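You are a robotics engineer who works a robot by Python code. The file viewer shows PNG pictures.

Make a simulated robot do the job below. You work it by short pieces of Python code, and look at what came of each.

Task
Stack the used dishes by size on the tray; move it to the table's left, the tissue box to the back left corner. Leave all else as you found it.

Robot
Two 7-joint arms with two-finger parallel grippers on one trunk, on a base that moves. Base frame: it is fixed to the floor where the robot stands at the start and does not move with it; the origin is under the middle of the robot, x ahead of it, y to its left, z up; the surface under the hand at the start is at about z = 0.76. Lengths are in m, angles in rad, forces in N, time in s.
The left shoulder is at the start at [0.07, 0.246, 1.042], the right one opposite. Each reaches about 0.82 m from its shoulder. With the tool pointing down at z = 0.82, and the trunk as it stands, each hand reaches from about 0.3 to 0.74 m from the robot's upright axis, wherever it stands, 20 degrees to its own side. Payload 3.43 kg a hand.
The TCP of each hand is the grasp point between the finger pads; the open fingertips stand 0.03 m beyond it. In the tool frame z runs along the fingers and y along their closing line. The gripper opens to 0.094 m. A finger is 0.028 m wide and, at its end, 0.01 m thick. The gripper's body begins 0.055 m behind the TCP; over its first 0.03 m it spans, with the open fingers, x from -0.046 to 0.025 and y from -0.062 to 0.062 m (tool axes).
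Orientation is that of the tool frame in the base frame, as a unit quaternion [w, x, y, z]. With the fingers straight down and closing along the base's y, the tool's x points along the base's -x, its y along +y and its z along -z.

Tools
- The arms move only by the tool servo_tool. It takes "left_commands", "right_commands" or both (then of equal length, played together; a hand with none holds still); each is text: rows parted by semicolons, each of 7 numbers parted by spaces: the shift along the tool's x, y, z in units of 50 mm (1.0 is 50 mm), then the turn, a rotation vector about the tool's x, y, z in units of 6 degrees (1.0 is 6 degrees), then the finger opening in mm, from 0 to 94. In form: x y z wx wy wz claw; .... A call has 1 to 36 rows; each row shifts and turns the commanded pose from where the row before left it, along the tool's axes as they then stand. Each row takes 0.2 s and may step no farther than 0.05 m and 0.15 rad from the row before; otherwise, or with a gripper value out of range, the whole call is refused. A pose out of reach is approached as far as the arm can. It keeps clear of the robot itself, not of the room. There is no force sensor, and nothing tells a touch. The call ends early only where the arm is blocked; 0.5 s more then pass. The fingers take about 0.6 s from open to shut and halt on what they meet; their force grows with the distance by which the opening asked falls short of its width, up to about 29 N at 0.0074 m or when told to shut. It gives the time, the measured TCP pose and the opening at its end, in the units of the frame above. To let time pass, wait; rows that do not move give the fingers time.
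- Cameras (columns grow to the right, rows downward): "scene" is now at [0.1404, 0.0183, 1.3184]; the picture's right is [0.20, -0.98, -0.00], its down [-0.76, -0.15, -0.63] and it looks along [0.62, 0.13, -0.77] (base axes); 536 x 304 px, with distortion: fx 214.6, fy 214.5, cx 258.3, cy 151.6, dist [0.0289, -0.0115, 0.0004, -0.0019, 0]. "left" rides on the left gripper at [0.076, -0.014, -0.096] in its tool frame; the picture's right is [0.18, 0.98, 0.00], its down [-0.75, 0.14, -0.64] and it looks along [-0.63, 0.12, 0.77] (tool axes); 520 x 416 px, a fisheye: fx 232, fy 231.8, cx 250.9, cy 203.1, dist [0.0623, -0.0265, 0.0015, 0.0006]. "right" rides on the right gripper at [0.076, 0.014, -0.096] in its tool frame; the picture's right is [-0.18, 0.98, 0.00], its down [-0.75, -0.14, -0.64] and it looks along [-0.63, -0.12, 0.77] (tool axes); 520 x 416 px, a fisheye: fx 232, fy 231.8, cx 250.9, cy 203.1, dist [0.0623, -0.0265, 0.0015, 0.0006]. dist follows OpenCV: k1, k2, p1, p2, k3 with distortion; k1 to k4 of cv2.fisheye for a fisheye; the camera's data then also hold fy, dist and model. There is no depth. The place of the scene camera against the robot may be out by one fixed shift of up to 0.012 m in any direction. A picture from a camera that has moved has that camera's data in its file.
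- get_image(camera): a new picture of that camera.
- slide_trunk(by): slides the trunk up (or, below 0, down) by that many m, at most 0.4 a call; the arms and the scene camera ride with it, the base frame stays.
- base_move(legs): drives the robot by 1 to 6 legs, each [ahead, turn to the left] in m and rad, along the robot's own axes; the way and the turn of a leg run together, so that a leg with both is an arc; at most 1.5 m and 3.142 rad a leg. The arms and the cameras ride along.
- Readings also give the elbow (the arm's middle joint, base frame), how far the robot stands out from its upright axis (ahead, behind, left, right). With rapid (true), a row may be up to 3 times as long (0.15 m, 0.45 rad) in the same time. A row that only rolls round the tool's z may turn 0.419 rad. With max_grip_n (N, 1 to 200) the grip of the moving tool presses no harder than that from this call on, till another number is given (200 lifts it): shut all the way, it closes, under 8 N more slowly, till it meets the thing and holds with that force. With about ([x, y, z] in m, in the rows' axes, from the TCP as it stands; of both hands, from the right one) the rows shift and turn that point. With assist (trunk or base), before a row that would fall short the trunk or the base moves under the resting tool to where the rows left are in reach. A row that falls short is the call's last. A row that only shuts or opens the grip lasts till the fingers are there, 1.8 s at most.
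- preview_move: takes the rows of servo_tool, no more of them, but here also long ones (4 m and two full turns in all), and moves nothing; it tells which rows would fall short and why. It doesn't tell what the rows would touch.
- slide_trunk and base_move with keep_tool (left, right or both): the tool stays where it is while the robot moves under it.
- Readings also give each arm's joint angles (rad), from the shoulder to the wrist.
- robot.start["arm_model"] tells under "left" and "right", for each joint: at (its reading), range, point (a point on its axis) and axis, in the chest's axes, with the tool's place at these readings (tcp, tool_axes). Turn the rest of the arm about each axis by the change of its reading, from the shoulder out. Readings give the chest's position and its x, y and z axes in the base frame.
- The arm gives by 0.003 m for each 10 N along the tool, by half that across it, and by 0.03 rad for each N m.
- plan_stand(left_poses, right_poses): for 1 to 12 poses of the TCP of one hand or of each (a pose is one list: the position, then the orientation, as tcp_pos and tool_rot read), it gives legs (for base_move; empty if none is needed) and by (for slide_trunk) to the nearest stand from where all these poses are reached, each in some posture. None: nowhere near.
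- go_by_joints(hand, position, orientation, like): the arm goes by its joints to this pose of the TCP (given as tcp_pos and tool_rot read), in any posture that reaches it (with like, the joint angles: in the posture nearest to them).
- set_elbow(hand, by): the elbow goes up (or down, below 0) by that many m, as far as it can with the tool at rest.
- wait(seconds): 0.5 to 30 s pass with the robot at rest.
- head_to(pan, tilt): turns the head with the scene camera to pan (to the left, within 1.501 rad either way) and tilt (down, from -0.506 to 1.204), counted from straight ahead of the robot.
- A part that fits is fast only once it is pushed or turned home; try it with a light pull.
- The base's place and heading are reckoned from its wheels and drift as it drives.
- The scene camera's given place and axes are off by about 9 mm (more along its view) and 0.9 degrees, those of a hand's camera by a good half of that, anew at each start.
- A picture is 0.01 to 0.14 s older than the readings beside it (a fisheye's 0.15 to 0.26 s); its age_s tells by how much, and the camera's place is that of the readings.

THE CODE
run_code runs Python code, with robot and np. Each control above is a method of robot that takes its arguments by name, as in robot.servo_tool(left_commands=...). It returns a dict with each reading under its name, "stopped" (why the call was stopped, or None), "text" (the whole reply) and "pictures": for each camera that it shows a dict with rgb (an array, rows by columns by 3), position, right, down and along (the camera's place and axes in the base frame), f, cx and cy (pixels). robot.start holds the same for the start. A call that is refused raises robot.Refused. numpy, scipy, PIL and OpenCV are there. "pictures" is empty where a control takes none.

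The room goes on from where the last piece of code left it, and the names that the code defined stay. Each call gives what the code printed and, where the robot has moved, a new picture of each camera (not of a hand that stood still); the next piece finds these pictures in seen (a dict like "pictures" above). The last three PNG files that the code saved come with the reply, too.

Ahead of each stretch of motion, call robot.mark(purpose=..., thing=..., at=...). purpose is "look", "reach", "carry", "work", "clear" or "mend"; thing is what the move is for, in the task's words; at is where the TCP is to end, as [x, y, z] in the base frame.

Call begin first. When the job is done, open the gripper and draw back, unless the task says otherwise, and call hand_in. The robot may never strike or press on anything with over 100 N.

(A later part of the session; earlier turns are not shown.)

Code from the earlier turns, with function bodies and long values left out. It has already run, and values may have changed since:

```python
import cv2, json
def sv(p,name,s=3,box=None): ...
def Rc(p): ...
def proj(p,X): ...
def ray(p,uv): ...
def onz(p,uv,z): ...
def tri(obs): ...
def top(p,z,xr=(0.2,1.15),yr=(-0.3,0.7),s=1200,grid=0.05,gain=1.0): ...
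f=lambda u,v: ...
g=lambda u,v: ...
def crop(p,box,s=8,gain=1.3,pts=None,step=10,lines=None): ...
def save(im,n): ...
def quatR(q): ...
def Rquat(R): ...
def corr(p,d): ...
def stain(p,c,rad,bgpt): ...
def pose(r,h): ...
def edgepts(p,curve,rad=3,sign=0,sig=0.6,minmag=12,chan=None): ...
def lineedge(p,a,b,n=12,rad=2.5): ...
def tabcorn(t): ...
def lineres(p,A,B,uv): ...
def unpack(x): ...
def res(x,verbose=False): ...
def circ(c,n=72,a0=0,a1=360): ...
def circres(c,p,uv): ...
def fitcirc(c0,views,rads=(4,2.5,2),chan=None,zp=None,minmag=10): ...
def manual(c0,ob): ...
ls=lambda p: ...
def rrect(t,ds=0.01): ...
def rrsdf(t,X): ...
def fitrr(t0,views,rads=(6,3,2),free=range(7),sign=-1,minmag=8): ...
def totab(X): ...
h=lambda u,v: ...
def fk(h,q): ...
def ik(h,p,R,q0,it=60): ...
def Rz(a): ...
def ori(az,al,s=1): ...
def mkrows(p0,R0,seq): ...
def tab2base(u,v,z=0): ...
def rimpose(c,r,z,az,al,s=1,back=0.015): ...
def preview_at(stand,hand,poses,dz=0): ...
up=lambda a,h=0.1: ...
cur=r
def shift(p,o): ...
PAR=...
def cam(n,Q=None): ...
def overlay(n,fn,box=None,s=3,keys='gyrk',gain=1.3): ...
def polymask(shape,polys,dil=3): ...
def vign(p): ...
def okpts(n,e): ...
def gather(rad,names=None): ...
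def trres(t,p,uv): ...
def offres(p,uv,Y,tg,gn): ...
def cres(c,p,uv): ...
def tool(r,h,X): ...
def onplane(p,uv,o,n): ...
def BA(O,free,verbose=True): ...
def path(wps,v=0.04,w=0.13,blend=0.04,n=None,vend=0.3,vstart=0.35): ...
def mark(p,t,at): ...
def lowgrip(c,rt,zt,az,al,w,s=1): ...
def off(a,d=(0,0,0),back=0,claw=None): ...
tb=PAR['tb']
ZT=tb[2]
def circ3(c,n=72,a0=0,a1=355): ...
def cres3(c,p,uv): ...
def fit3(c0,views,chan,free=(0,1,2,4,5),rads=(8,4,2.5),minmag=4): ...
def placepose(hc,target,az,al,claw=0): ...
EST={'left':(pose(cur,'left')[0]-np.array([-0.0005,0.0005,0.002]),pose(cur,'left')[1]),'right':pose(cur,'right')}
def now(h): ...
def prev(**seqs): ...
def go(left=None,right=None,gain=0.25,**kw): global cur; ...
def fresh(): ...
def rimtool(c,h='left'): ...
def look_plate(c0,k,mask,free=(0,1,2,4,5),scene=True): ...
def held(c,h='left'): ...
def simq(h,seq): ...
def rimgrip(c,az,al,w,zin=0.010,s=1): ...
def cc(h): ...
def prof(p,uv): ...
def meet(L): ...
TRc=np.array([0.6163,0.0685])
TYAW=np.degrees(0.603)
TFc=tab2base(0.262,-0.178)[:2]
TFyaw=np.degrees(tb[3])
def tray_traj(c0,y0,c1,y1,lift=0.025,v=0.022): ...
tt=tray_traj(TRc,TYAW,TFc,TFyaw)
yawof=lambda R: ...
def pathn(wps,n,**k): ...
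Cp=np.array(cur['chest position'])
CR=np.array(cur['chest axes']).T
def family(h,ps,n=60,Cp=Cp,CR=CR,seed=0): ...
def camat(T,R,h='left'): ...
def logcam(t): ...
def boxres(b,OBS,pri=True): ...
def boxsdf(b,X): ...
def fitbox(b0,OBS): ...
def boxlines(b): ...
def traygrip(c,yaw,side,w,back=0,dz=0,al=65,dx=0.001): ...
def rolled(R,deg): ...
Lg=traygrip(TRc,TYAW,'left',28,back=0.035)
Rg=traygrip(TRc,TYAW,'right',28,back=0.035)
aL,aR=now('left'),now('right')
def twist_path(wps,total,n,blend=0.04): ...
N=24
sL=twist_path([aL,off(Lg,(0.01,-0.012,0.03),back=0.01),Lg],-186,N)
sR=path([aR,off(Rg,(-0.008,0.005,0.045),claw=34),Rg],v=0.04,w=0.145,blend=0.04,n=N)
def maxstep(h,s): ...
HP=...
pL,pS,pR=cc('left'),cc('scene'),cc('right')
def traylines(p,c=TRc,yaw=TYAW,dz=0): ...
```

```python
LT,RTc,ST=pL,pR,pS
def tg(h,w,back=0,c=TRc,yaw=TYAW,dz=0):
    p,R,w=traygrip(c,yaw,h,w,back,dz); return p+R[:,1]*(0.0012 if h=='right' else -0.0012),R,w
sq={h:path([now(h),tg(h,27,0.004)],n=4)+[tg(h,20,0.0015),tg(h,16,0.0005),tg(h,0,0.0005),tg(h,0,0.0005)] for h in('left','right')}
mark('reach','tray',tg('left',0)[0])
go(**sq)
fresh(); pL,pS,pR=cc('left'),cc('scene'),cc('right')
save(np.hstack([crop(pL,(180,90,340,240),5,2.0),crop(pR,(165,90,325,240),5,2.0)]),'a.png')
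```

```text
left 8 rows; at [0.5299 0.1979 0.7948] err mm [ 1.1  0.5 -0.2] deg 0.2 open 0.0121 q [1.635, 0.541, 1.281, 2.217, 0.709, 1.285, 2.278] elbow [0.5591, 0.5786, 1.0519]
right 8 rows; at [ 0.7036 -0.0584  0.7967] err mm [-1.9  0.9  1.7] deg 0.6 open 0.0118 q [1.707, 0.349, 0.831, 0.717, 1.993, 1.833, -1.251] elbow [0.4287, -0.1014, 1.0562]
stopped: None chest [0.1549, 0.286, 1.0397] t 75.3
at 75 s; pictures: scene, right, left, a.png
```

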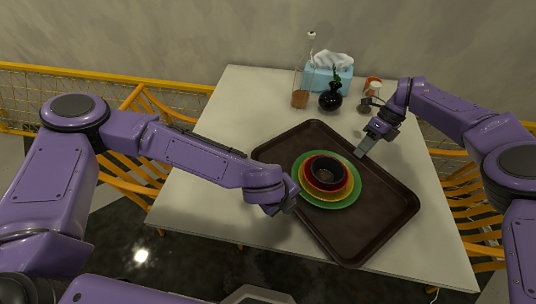

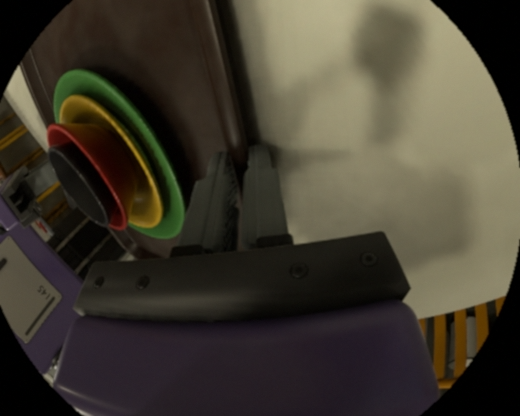

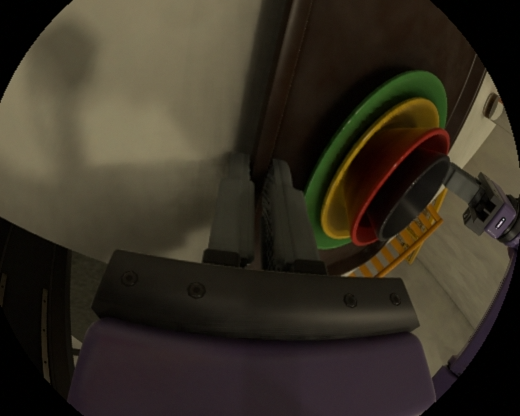

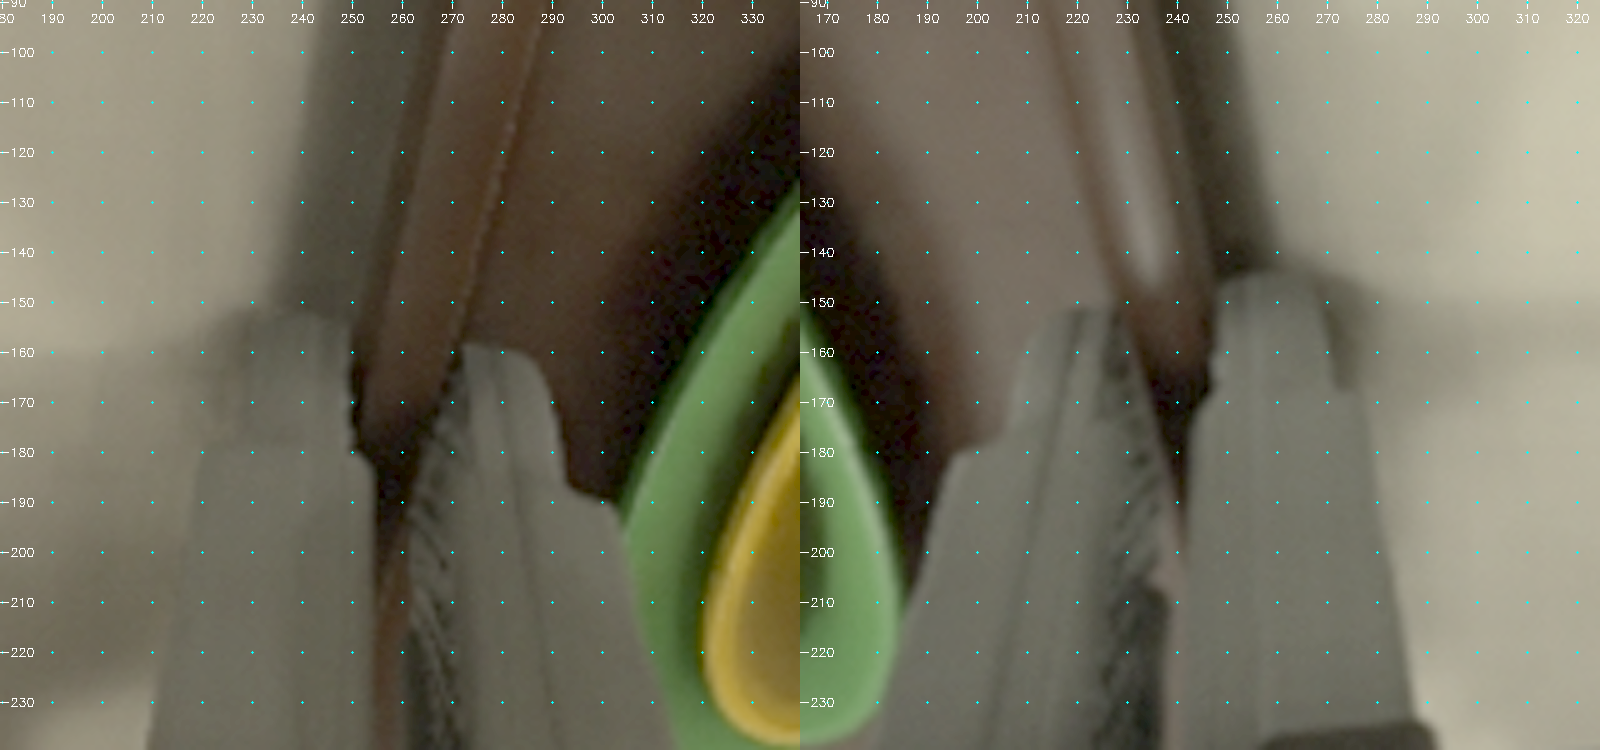

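```python
G0={h:now(h) for h in('left','right')}
def rigid(h,c,yaw,z,claw=0):
    M=Rz(np.radians(yaw-TYAW)); p,R,_=G0[h]
    return np.r_[c,z]+M@(p-np.r_[TRc,0]),M@R,claw
before=(pL,pR)
mark('carry','tray',rigid('left',TFc,TFyaw,0)[0])
go(gain=0.0,**{h:[rigid(h,TRc,TYAW,z) for z in(0.003,0.009,0.016,0.022,0.025)] for h in G0})
fresh(); pL,pS,pR=cc('left'),cc('scene'),cc('right')
save(np.vstack([np.hstack([crop(before[0],(0,0,520,290),1.5,1.8,step=100),crop(before[1],(0,0,520,290),1.5,1.8,step=100)]),np.hstack([crop(pL,(0,0,520,290),1.5,1.8,step=100),crop(pR,(0,0,520,290),1.5,1.8,step=100)])]),'a.png')
save(crop(pS,(230,100,440,290),7,1.6,lines=traylines(pS,dz=0.025)[:1]),'b.png')
```

```text
left 5 rows; at [0.5312 0.1967 0.8186] err mm [ 2.1 -0.8 -1.3] deg 0.2 open 0.0121 q [1.679, 0.557, 1.321, 2.234, 0.773, 1.312, 2.243] elbow [0.554, 0.5853, 1.0598]
right 5 rows; at [ 0.7057 -0.0595  0.8196] err mm [ 0.7 -0.5 -0.8] deg 0.8 open 0.0118 q [1.756, 0.363, 0.831, 0.745, 1.983, 1.868, -1.248] elbow [0.4261, -0.1071, 1.072]
stopped: None chest [0.1563, 0.2887, 1.0392] t 76.9
at 77 s; pictures: scene, right, left, a.png, b.png
```

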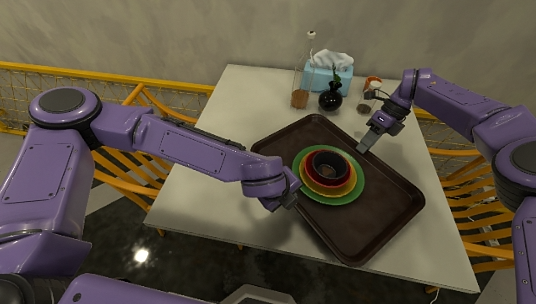

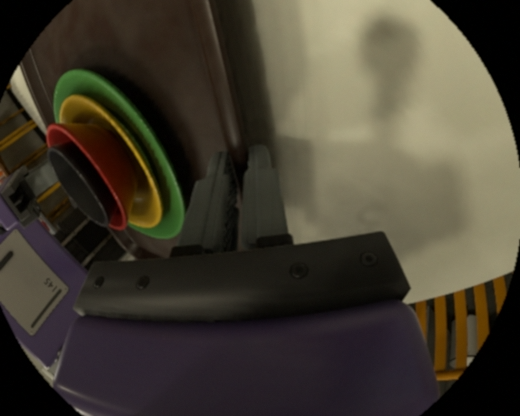

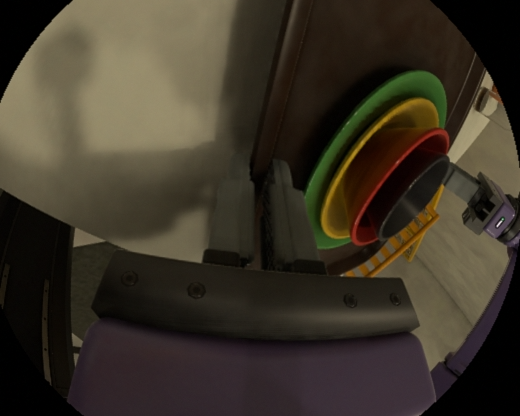

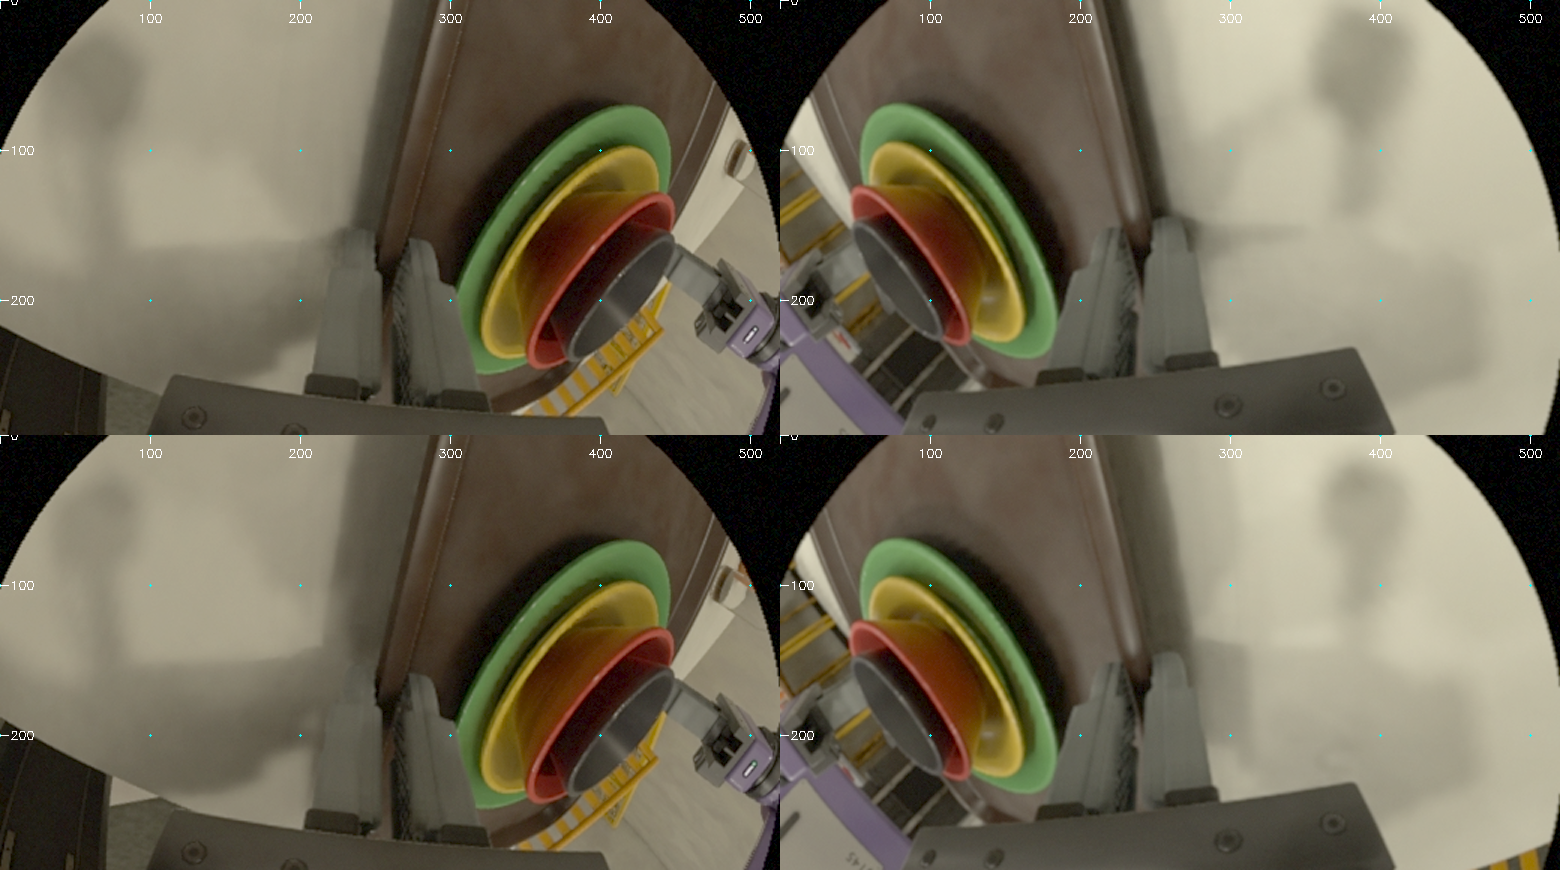

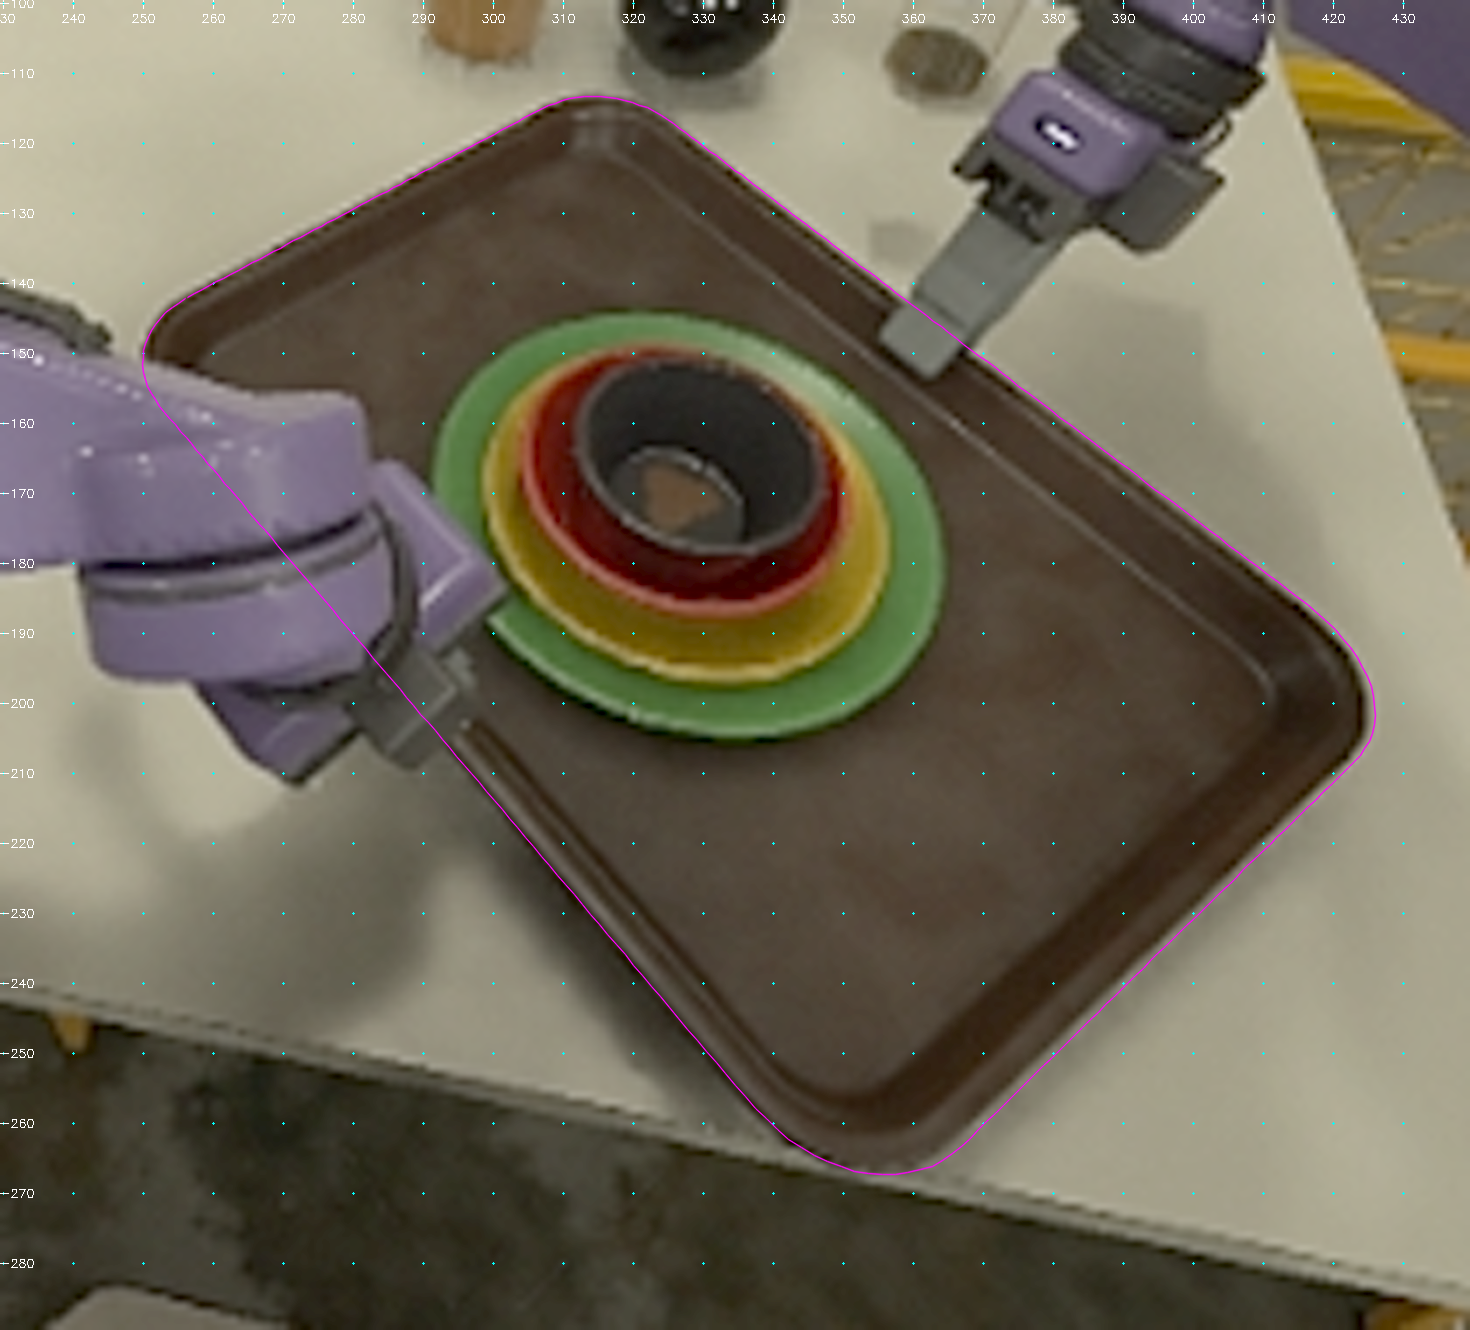

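```python
Z=lambda c,y,z:(np.r_[c,z],Rz(np.radians(y)),0)
tt=path([Z(TRc,TYAW,0.025),Z(TFc,TFyaw,0.025),Z(TFc,TFyaw,-0.0005)],v=0.02,w=0.06,blend=0.02,vstart=0.25,vend=0.15)
sq={h:[rigid(h,p[:2],yawof(R),p[2]) for p,R,_ in tt] for h in G0}
print(len(tt),[round(p[2],3) for p,_,_ in tt]); t=robot.preview_move(**{h+'_commands':mkrows(*EST[h],s) for h,s in sq.items()})['text']; print(t)
if t.startswith('every'):
    mark('carry','tray',sq['left'][-1][0]); go(**sq)
    fresh(); pL,pS,pR=cc('left'),cc('scene'),cc('right')
    save(crop(pS,(130,60,400,290),6,1.6,lines=traylines(pS,TFc,TFyaw)[:1]),'b.png')
```

```text
20 [np.float64(0.025), np.float64(0.025), np.float64(0.025), np.float64(0.025), np.float64(0.025), np.float64(0.025), np.float64(0.025), np.float64(0.025), np.float64(0.025), np.float64(0.025), np.float64(0.025), np.float64(0.025), np.float64(0.025), np.float64(0.025), np.float64(0.025), np.float64(0.025), np.float64(0.02), np.float64(0.01), np.float64(0.002), np.float64(-0.0)]
every row is in reach
left 20 rows; at [0.7451 0.5    0.797 ] err mm [-0.5 -0.4  2.6] deg 0.7 open 0.0121 q [1.703, 1.131, 1.187, 1.503, 1.693, 1.412, -0.18] elbow [0.4732, 0.7259, 1.0495]
right 20 rows; at [0.6846 0.1944 0.7969] err mm [ 0.9 -1.1  2. ] deg 0.6 open 0.0118 q [1.89, 0.257, 0.922, 1.447, 2.138, 0.86, 0.508] elbow [0.4319, -0.0772, 1.116]
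stopped: None chest [0.1549, 0.2876, 1.0408] t 81.3
at 81 s; pictures: scene, right, left, b.png
```

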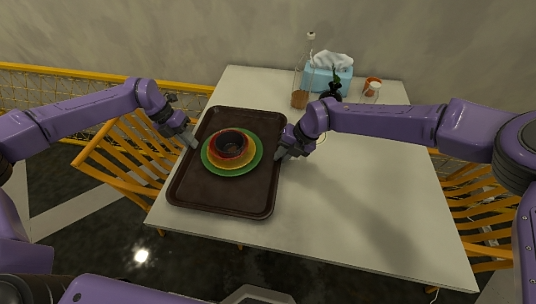

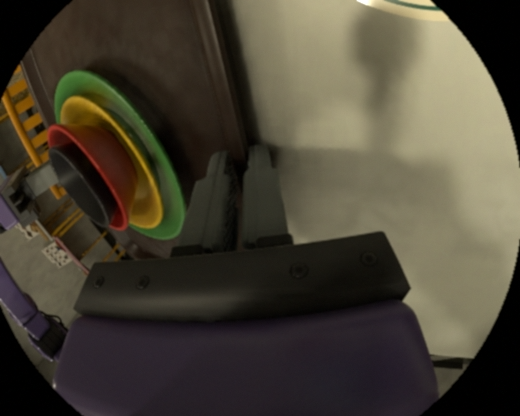

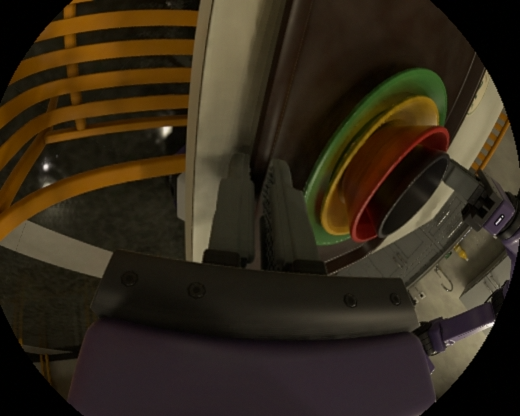

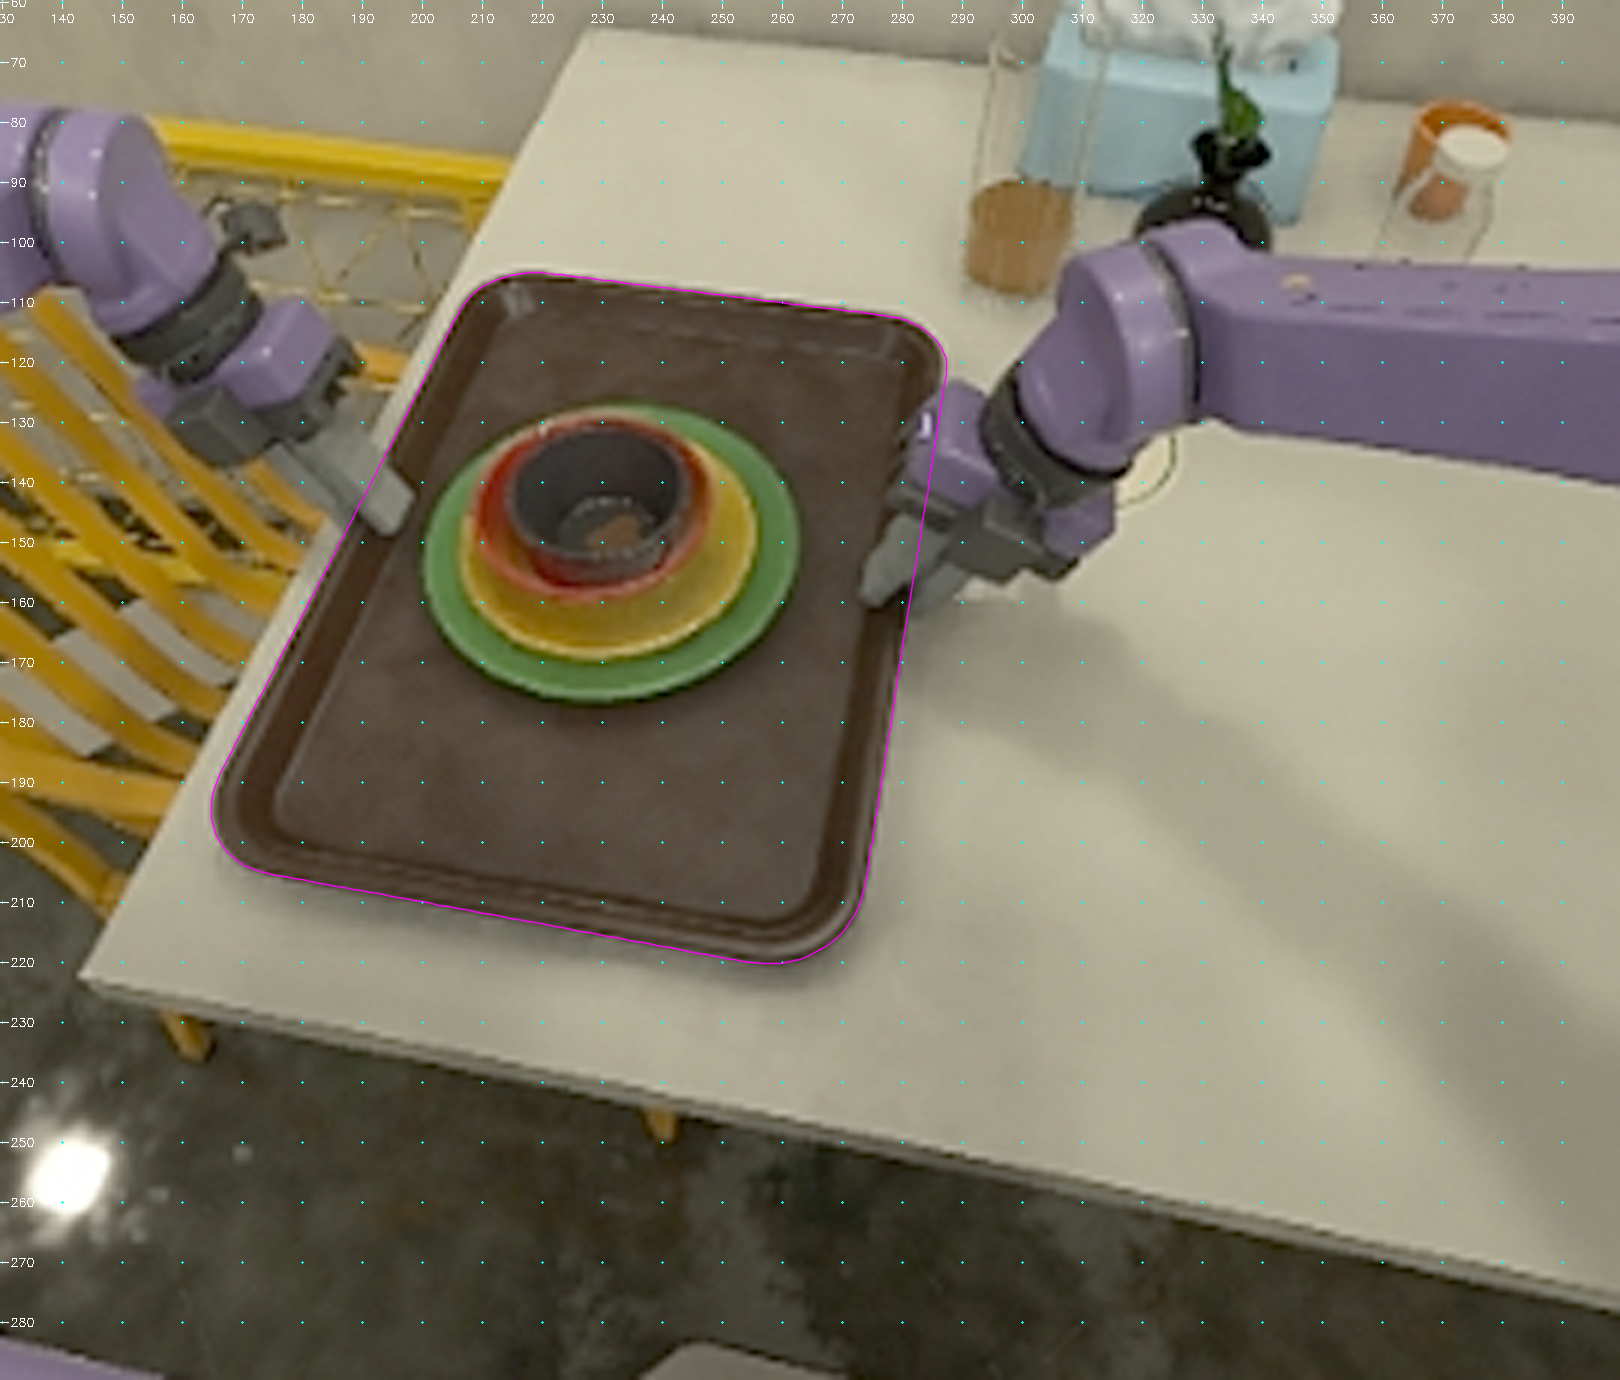

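```python
def pinhole(p,look,up=(0,0,1),f=330,W=700,H=700,gain=2.2):
    z=np.array(look,float); z/=np.linalg.norm(z); x=np.cross(z,up); x/=np.linalg.norm(x); y=np.cross(z,x)
    U,V=np.meshgrid(np.arange(W)-W/2,np.arange(H)-H/2); d=(U[...,None]*x+V[...,None]*y)/f+z
    uv=proj(p,p['position']+d).astype(np.float32); im=cv2.remap(p['rgb'],uv[...,0],uv[...,1],cv2.INTER_CUBIC)
    return np.clip(255*(im/255.)**(1/gain),0,255).astype(np.uint8)
ax=np.array([0.155,0.288,0.7])
save(np.hstack([pinhole(LT,ax-LT['position']),pinhole(RTc,ax-RTc['position'])]),'a.png')
save(np.hstack([pinhole(pL,ax-pL['position']),pinhole(pR,ax-pR['position'])]),'b.png')
p0=cam('S0'); hh=lambda u,v:((u+.5)/3-.5,(v+.5)/3-.5+100)
for n,uv in dict(legL2=(657,338),plateA=(682,327),plateB=(852,397),legR1=(890,424)).items(): print(n,totab(onz(p0,hh(*uv),0.0)))
print('robot',totab([0.155,0.288]),cur['robot x, y, heading'],cur['stands out'])
Rw=Rz(cur['robot x, y, heading'][2])
print('column edge ray',Rw.T@(LT['position']-ax*[1,1,0]),ray(LT,[(78,230),(77,300),(48,300),(10,290)])@Rw)
print('right',Rw.T@(RTc['position']-ax*[1,1,0]),ray(RTc,[(100,200),(110,215),(130,235),(135,262)])@Rw)
save(crop(pS,(200,260,330,304),10,1.6),'c.png')
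```

```text
legL2 [[ 0.1602 -0.1693]]
plateA [[ 0.2028 -0.2063]]
plateB [[ 0.2082 -0.5913]]
legR1 [[ 0.189  -0.6765]]
robot [[-0.2738 -0.3469]] [0.1547, 0.2884, -0.214] [0.642, 0.272, 0.564, 0.374]
column edge ray [0.3873 0.0921 0.9021] [[-0.6712 -0.2908 -0.6819]
 [-0.808  -0.3625 -0.4646]
 [-0.8527 -0.2578 -0.4543]
 [-0.8822 -0.1099 -0.4579]]
right [ 0.7106 -0.218   0.9037] [[-0.904   0.3206 -0.2827]
 [-0.928   0.2532 -0.2733]
 [-0.9513  0.141  -0.2742]
 [-0.9766  0.0559 -0.2076]]
at 81 s; pictures: a.png, b.png, c.png
```

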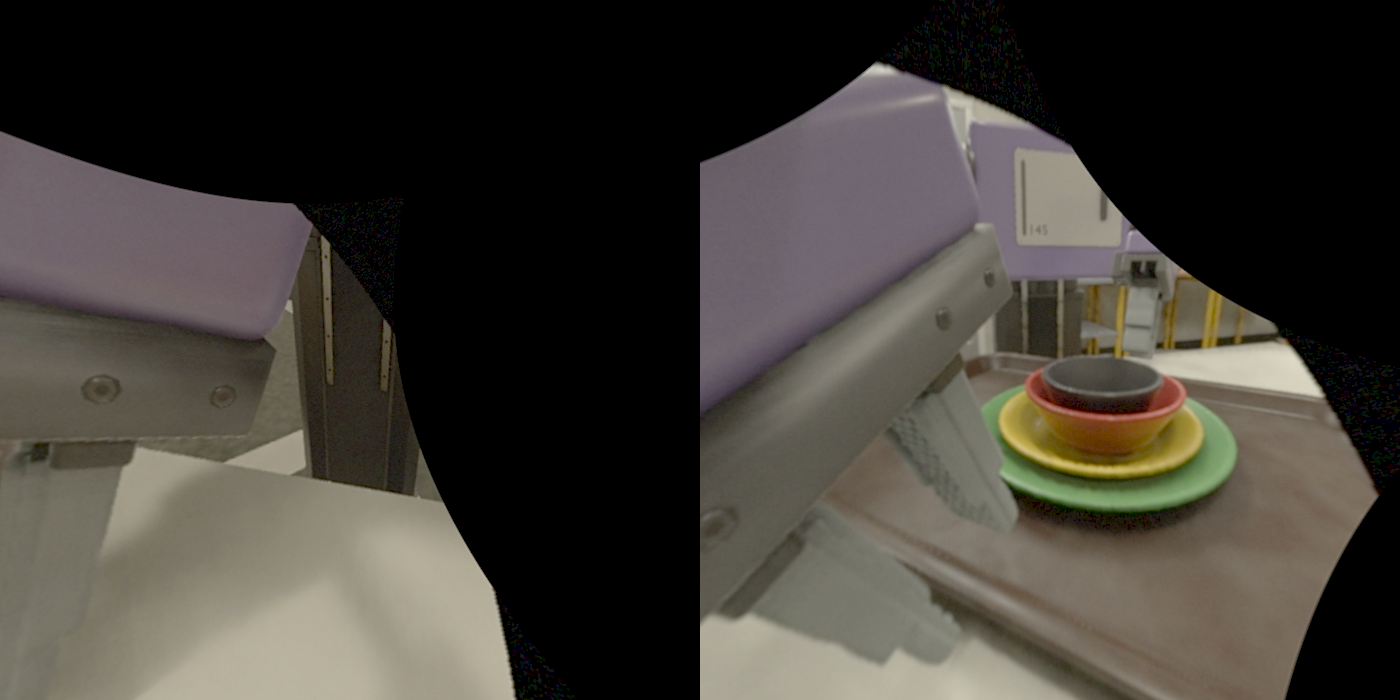

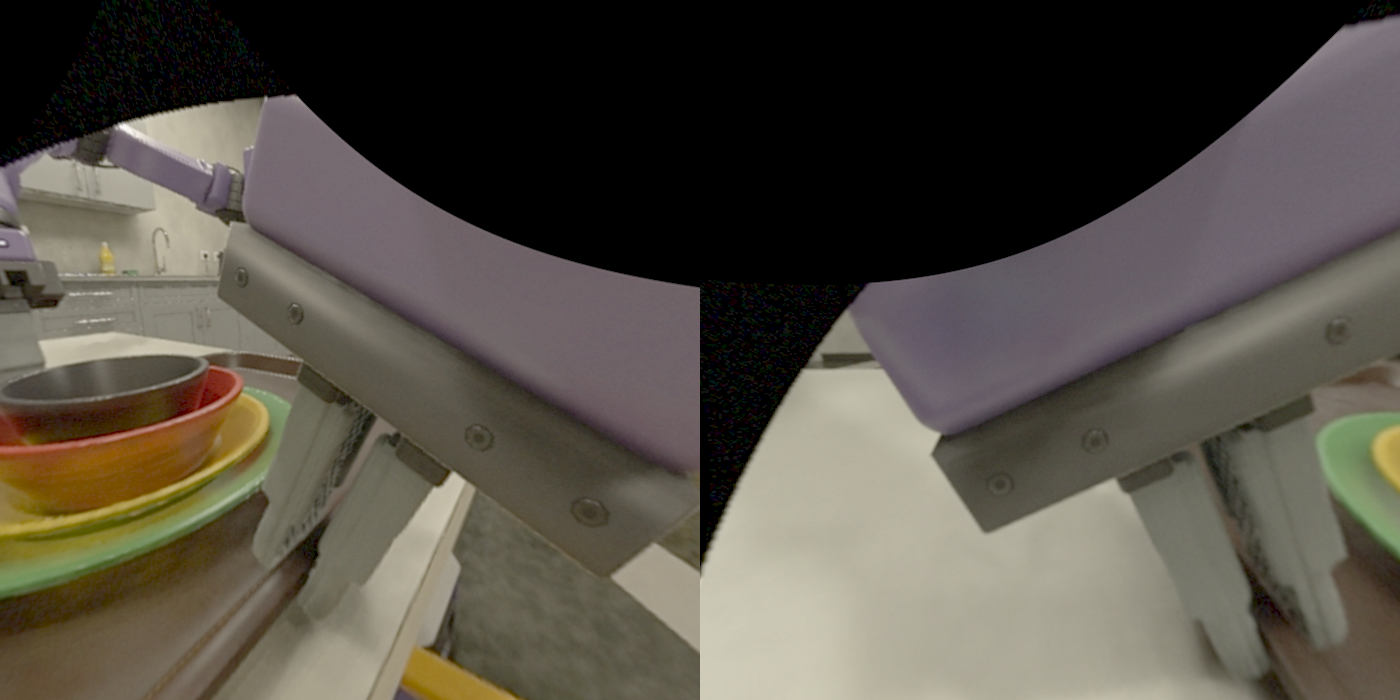

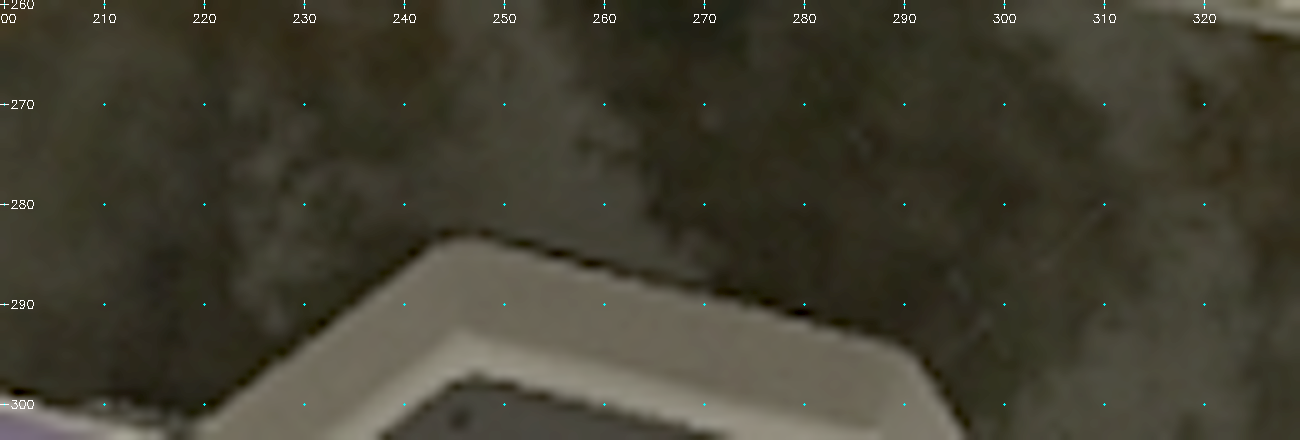

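```python
pc=logcam(58.2)
def torob(X): return (np.atleast_2d(X)-[0.1547,0.2884,0])@Rz(-0.214)
for z in(0.03,0.1,0.2,0.3):
    print(z,'hand',torob(onz(pc,[(226,35.5),(290,45),(347,7),(293,47),(343,18)],z))[:,:2].ravel(),'scene',torob(onz(pS,[(245,283),(290.5,294.5),(220,302)],z))[:,:2].ravel())
def pushpose(u,v,z,yawdeg,tilt,w=50,camside=-1):
    """fingertips' leading edge at table point (u,v,z); push direction is +v turned by yawdeg; fingers lean into the push by tilt"""
    d=Rz(tb[3]+np.radians(yawdeg))@[0,1,0]; t=np.radians(tilt); zt=d*np.sin(t)+np.array([0,0,-np.cos(t)]); xf=d*np.cos(t)+np.array([0,0,np.sin(t)])
    x=camside*xf; R=np.c_[x,np.cross(zt,x),zt]
    return tab2base(u,v,ZT+z)-0.0295*zt-0.0133*xf,R,w
P0=pushpose(0.677,-0.57,0.06,-7.5,20); P1=pushpose(0.70,-0.40,0.06,-4,15); P2=pushpose(0.712,-0.225,0.06,0,15)
r=robot.plan_stand(left_poses=[[float(x) for x in p]+Rquat(R) for p,R,_ in(P0,P1,P2)]); print(r['text'])
def endof(legs,s=None):
    x,y,h=s or cur['robot x, y, heading']
    for d,t in legs:
        c=d*(np.sin(t/2)/(t/2) if abs(t)>1e-6 else 1); x+=c*np.cos(h+t/2); y+=c*np.sin(h+t/2); h+=t
    return x,y,h
if r.get('legs'): e=endof(r['legs']); print(totab(e[:2]),np.degrees(e[2]-tb[3]))
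```

```text
0.03 hand [ 0.2493 -0.1851  0.2508  0.074   0.0634  0.2437  0.2561  0.0864  0.1078  0.2384] scene [ 0.2694  0.1161  0.2686 -0.1179  0.1683  0.2164]
0.1 hand [ 0.25   -0.1511  0.2514  0.0883  0.0783  0.245   0.2562  0.0997  0.1193  0.2401] scene [ 0.2619  0.1103  0.261  -0.111   0.1662  0.2052]
0.2 hand [ 0.2509 -0.1025  0.2522  0.1087  0.0995  0.2469  0.2565  0.1187  0.1356  0.2426] scene [ 0.251   0.102   0.2502 -0.1011  0.1632  0.1891]
0.3 hand [ 0.2519 -0.0539  0.253   0.129   0.1207  0.2488  0.2567  0.1378  0.152   0.2451] scene [ 0.2402  0.0938  0.2395 -0.0912  0.1602  0.1731]
legs: None
by: None
at 81 s; pictures: scene
```

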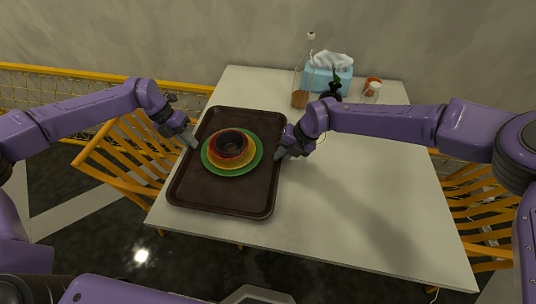

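```python
BOT=totab(PAR['bt'][:2])[0]; print('bottle',BOT)
def bottle_gap(pts,rad):
    t=totab(pts[:,:2]); d=np.linalg.norm(t-BOT,axis=1); z=pts[:,2]
    g1=np.hypot(np.maximum(d-0.016,0),np.maximum(z-1.035,0)); g2=np.hypot(np.maximum(d-0.034,0),np.maximum(z-0.95,0))
    return (np.minimum(g1,g2)-rad).min()
def standframe(u,v,hd,zc):
    return tab2base(u,v,zc),Rz(tb[3]+np.radians(hd))
def armgap(h,q,C,Rb):
    P,Q,pts,_=fk(h,q); el,wr=Rb@pts[3]+C,Rb@pts[5]+C
    return min(bottle_gap(np.linspace(el,wr,20),0.05),bottle_gap(wr[None],0.068)),el,wr
def stroke(t0=20,t1=10,z=0.062,uf=0.708,vf=-0.225,n=9):
    return [pushpose(0.679+(uf-0.679)*min(1,f*1.3),-0.565+(vf+0.565)*f,z,-7.5*max(0,1-f*1.3),t0+(t1-t0)*f) for f in np.linspace(0,1,n)]
def elbowup(h,ps,C,Rb,q0):
    best=None
    for j3 in(0.0,0.3,0.6):
        for s in q0:
            q=np.array(s,float); q[2]=j3; q,e=ik(h,Rb.T@(ps[0]-C),Rb.T@ps[1],q,150)
            if e<1e-3:
                el=fk(h,q)[2][3][2]
                if best is None or el>best[0]: best=(el,q)
    return best
for stand in[(-0.10,-0.46,-65,1.24),(-0.10,-0.46,-65,1.18),(-0.10,-0.44,-55,1.2),(-0.11,-0.46,-65,1.2)]:
    C,Rb=standframe(*stand); print(stand,'shoulder',totab((C+Rb@[0.07,0.246,0])[:2]))
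    for ps in stroke()[::2]:
        f_=family('left',ps,40,C,Rb)
        if not len(f_): print('  none'); continue
        q=f_[-1,3:]; gp,el,wr=armgap('left',q,C,Rb); m=f_[len(f_)//2,3:]
        print('  top elbow',np.round(totab(el[:2])[0],2),'%.2f'%el[2],np.round(q,2),'gap %.3f'%gp,'median gap %.3f'%armgap('left',m,C,Rb)[0])
```

```text
bottle [ 0.5524 -0.3626]
(-0.1, -0.46, -65, 1.24) shoulder [[ 0.1525 -0.4195]]
  top elbow [ 0.42 -0.53] 1.22 [ 1.61  0.75  0.08  0.73 -0.2  -1.21  2.47] gap 0.178 median gap 0.140
  top elbow [ 0.43 -0.5 ] 1.25 [ 1.76  0.84 -0.2   0.92  2.55  1.01 -1.43] gap 0.128 median gap 0.144
  top elbow [ 0.44 -0.44] 1.25 [ 1.87  1.05 -0.23  0.96 -0.16 -0.95  2.14] gap 0.068 median gap 0.041
  top elbow [ 0.44 -0.39] 1.24 [ 1.89  1.22 -0.27  0.86 -0.09 -0.97  1.96] gap 0.036 median gap 0.033
  top elbow [ 0.43 -0.34] 1.22 [ 1.77  1.44 -0.05  0.69  2.46  1.05 -1.91] gap 0.047 median gap 0.030
(-0.1, -0.46, -65, 1.18) shoulder [[ 0.1525 -0.4195]]
  top elbow [ 0.42 -0.53] 1.22 [ 1.88  0.72 -0.14  0.92 -0.14 -1.21  2.46] gap 0.179 median gap 0.134
  top elbow [ 0.43 -0.48] 1.24 [ 2.06  0.87 -0.29  1.07 -0.21 -1.07  2.34] gap 0.120 median gap 0.147
  top elbow [ 0.43 -0.45] 1.25 [ 2.14  0.94 -0.54  1.1  -0.03 -0.97  2.08] gap 0.068 median gap 0.012
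  top elbow [ 0.44 -0.39] 1.23 [ 2.3   1.13 -0.67  1.01 -0.04 -0.99  1.94] gap 0.034 median gap 0.007
  top elbow [ 0.43 -0.34] 1.22 [ 2.54  1.29 -0.9   0.88  0.   -1.05  1.76] gap 0.045 median gap 0.013
(-0.1, -0.44, -55, 1.2) shoulder [[ 0.1417 -0.3562]]
  top elbow [ 0.39 -0.49] 1.12 [ 1.21  0.52  2.03  0.19  0.38  1.79 -1.61] gap 0.139 median gap 0.139
  top elbow [ 0.41 -0.47] 1.21 [ 1.71  0.55 -0.19  0.77  0.12 -1.2   2.32] gap 0.108 median gap 0.073
  top elbow [ 0.42 -0.42] 1.23 [ 1.83  0.72 -0.24  0.9   0.05 -1.08  2.18] gap 0.055 median gap 0.065
  top elbow [ 0.43 -0.36] 1.23 [ 1.89  0.91 -0.26  0.89  0.01 -1.05  2.05] gap 0.030 median gap 0.022
  top elbow [ 0.43 -0.31] 1.22 [ 1.97  1.11 -0.27  0.84 -0.06 -1.06  1.9 ] gap 0.053 median gap 0.060
(-0.11, -0.46, -65, 1.2) shoulder [[ 0.1425 -0.4195]]
  top elbow [ 0.41 -0.54] 1.21 [ 1.73  0.7  -0.12  0.78 -0.03 -1.23  2.41] gap 0.181 median gap 0.138
  top elbow [ 0.42 -0.5 ] 1.23 [ 1.88  0.8  -0.34  0.95  0.05 -1.06  2.21] gap 0.127 median gap 0.075
  top elbow [ 0.43 -0.45] 1.24 [ 2.    0.98 -0.42  0.99 -0.02 -1.    2.08] gap 0.066 median gap 0.026
  top elbow [ 0.43 -0.39] 1.23 [ 2.11  1.19 -0.47  0.89 -0.05 -1.03  1.96] gap 0.030 median gap 0.026
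  top elbow [ 0.42 -0.34] 1.20 [ 2.24  1.39 -0.55  0.72  2.49  1.1  -1.95] gap 0.040 median gap 0.010
at 81 s; pictures: none, as the robot has not moved
```

```python
def armpts(h,r=None):
    r=r or cur; C=np.array(r['chest position']); Rb=np.array(r['chest axes']).T
    P,Q,pts,axs=fk(h,r[h+'_joint angles']); return pts@Rb.T+C,axs@Rb.T,Rb@P+C
def sphere_outline(p,c,rad):
    d=c-p['position']; d/=np.linalg.norm(d); a=np.cross(d,[0,0,1]); a/=np.linalg.norm(a); b=np.cross(d,a); t=np.linspace(0,2*np.pi,40)
    return proj(p,c+rad*(np.outer(np.cos(t),a)+np.outer(np.sin(t),b)))
ls=[]
for h_ in('left','right'):
    pts,axs,P_=armpts(h_); ls+=[proj(pS,np.linspace(pts[3],pts[5],10)),proj(pS,np.linspace(pts[5],P_,10)),sphere_outline(pS,pts[5],0.068)]+[sphere_outline(pS,pts[5]+(pts[3]-pts[5])*f,0.05) for f in(0.3,0.55)]
    print(h_,pts[5],axs[4],(pts[3]-pts[5])/0.3358)
save(crop(pS,(0,40,536,200),3,1.4,lines=ls,step=50),'a.png')
p0=cam('S0')
X,e=tri([(p0,(347.8,69.2)),(pS,(372.8,80.8))]); print('orange cup rim',totab(X),X[2],e)
print('sh',totab(PAR['sh'][:2]),PAR['sh'][2])
for nm,a_,b_ in[('tissue R',(329.5,47),(352.8,60)),('tissue R top',(321,38.8),(344,53.3)),('tissue L',(294.5,43),(313,56))]:
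    X,e=tri([(p0,a_),(cam('S1'),b_)]); print(nm,totab(X),X[2],e)
p1=cam('S1')
print('rail',[ (totab(onz(p1,[(20,67),(200,83),(430,113),(520,122.5)],z))[:,0],z) for z in(0.5,0.6,0.7)])
print('floor line',totab(onz(p1,[(30,137),(70,145)],0.0)))
```

```text
left [0.7619 0.5799 0.9662] [-0.8179  0.5151  0.256 ] [-0.863   0.4397  0.2482]
right [0.6674 0.1146 0.9677] [ 0.635   0.6142 -0.4686] [-0.701  -0.5659  0.4346]
orange cup rim [[ 0.6741 -0.6372]] 0.8209383739760178 [array([ 0.1, -0. ]), array([-0.1,  0.1])]
sh [[ 0.5583 -0.607 ]] 0.8803917013185362
tissue R [[ 0.6834 -0.5396]] 0.8917905425717851 [array([-0.1, -0.2]), array([0.1, 0.2])]
tissue R top [[ 0.6771 -0.4997]] 0.9184947129778671 [array([-0.2,  0.1]), array([ 0.2, -0.2])]
tissue L [[ 0.6918 -0.3915]] 0.8835734583769413 [array([ 0.4, -1.6]), array([-0.3,  1.7])]
rail [(array([0.9179, 0.9749, 0.9351, 0.942 ]), 0.5), (array([0.7883, 0.8385, 0.8035, 0.8095]), 0.6), (array([0.6588, 0.702 , 0.6719, 0.6771]), 0.7)]
floor line [[0.6808 1.7227]
 [0.6652 1.3447]]
at 81 s; pictures: a.png
```

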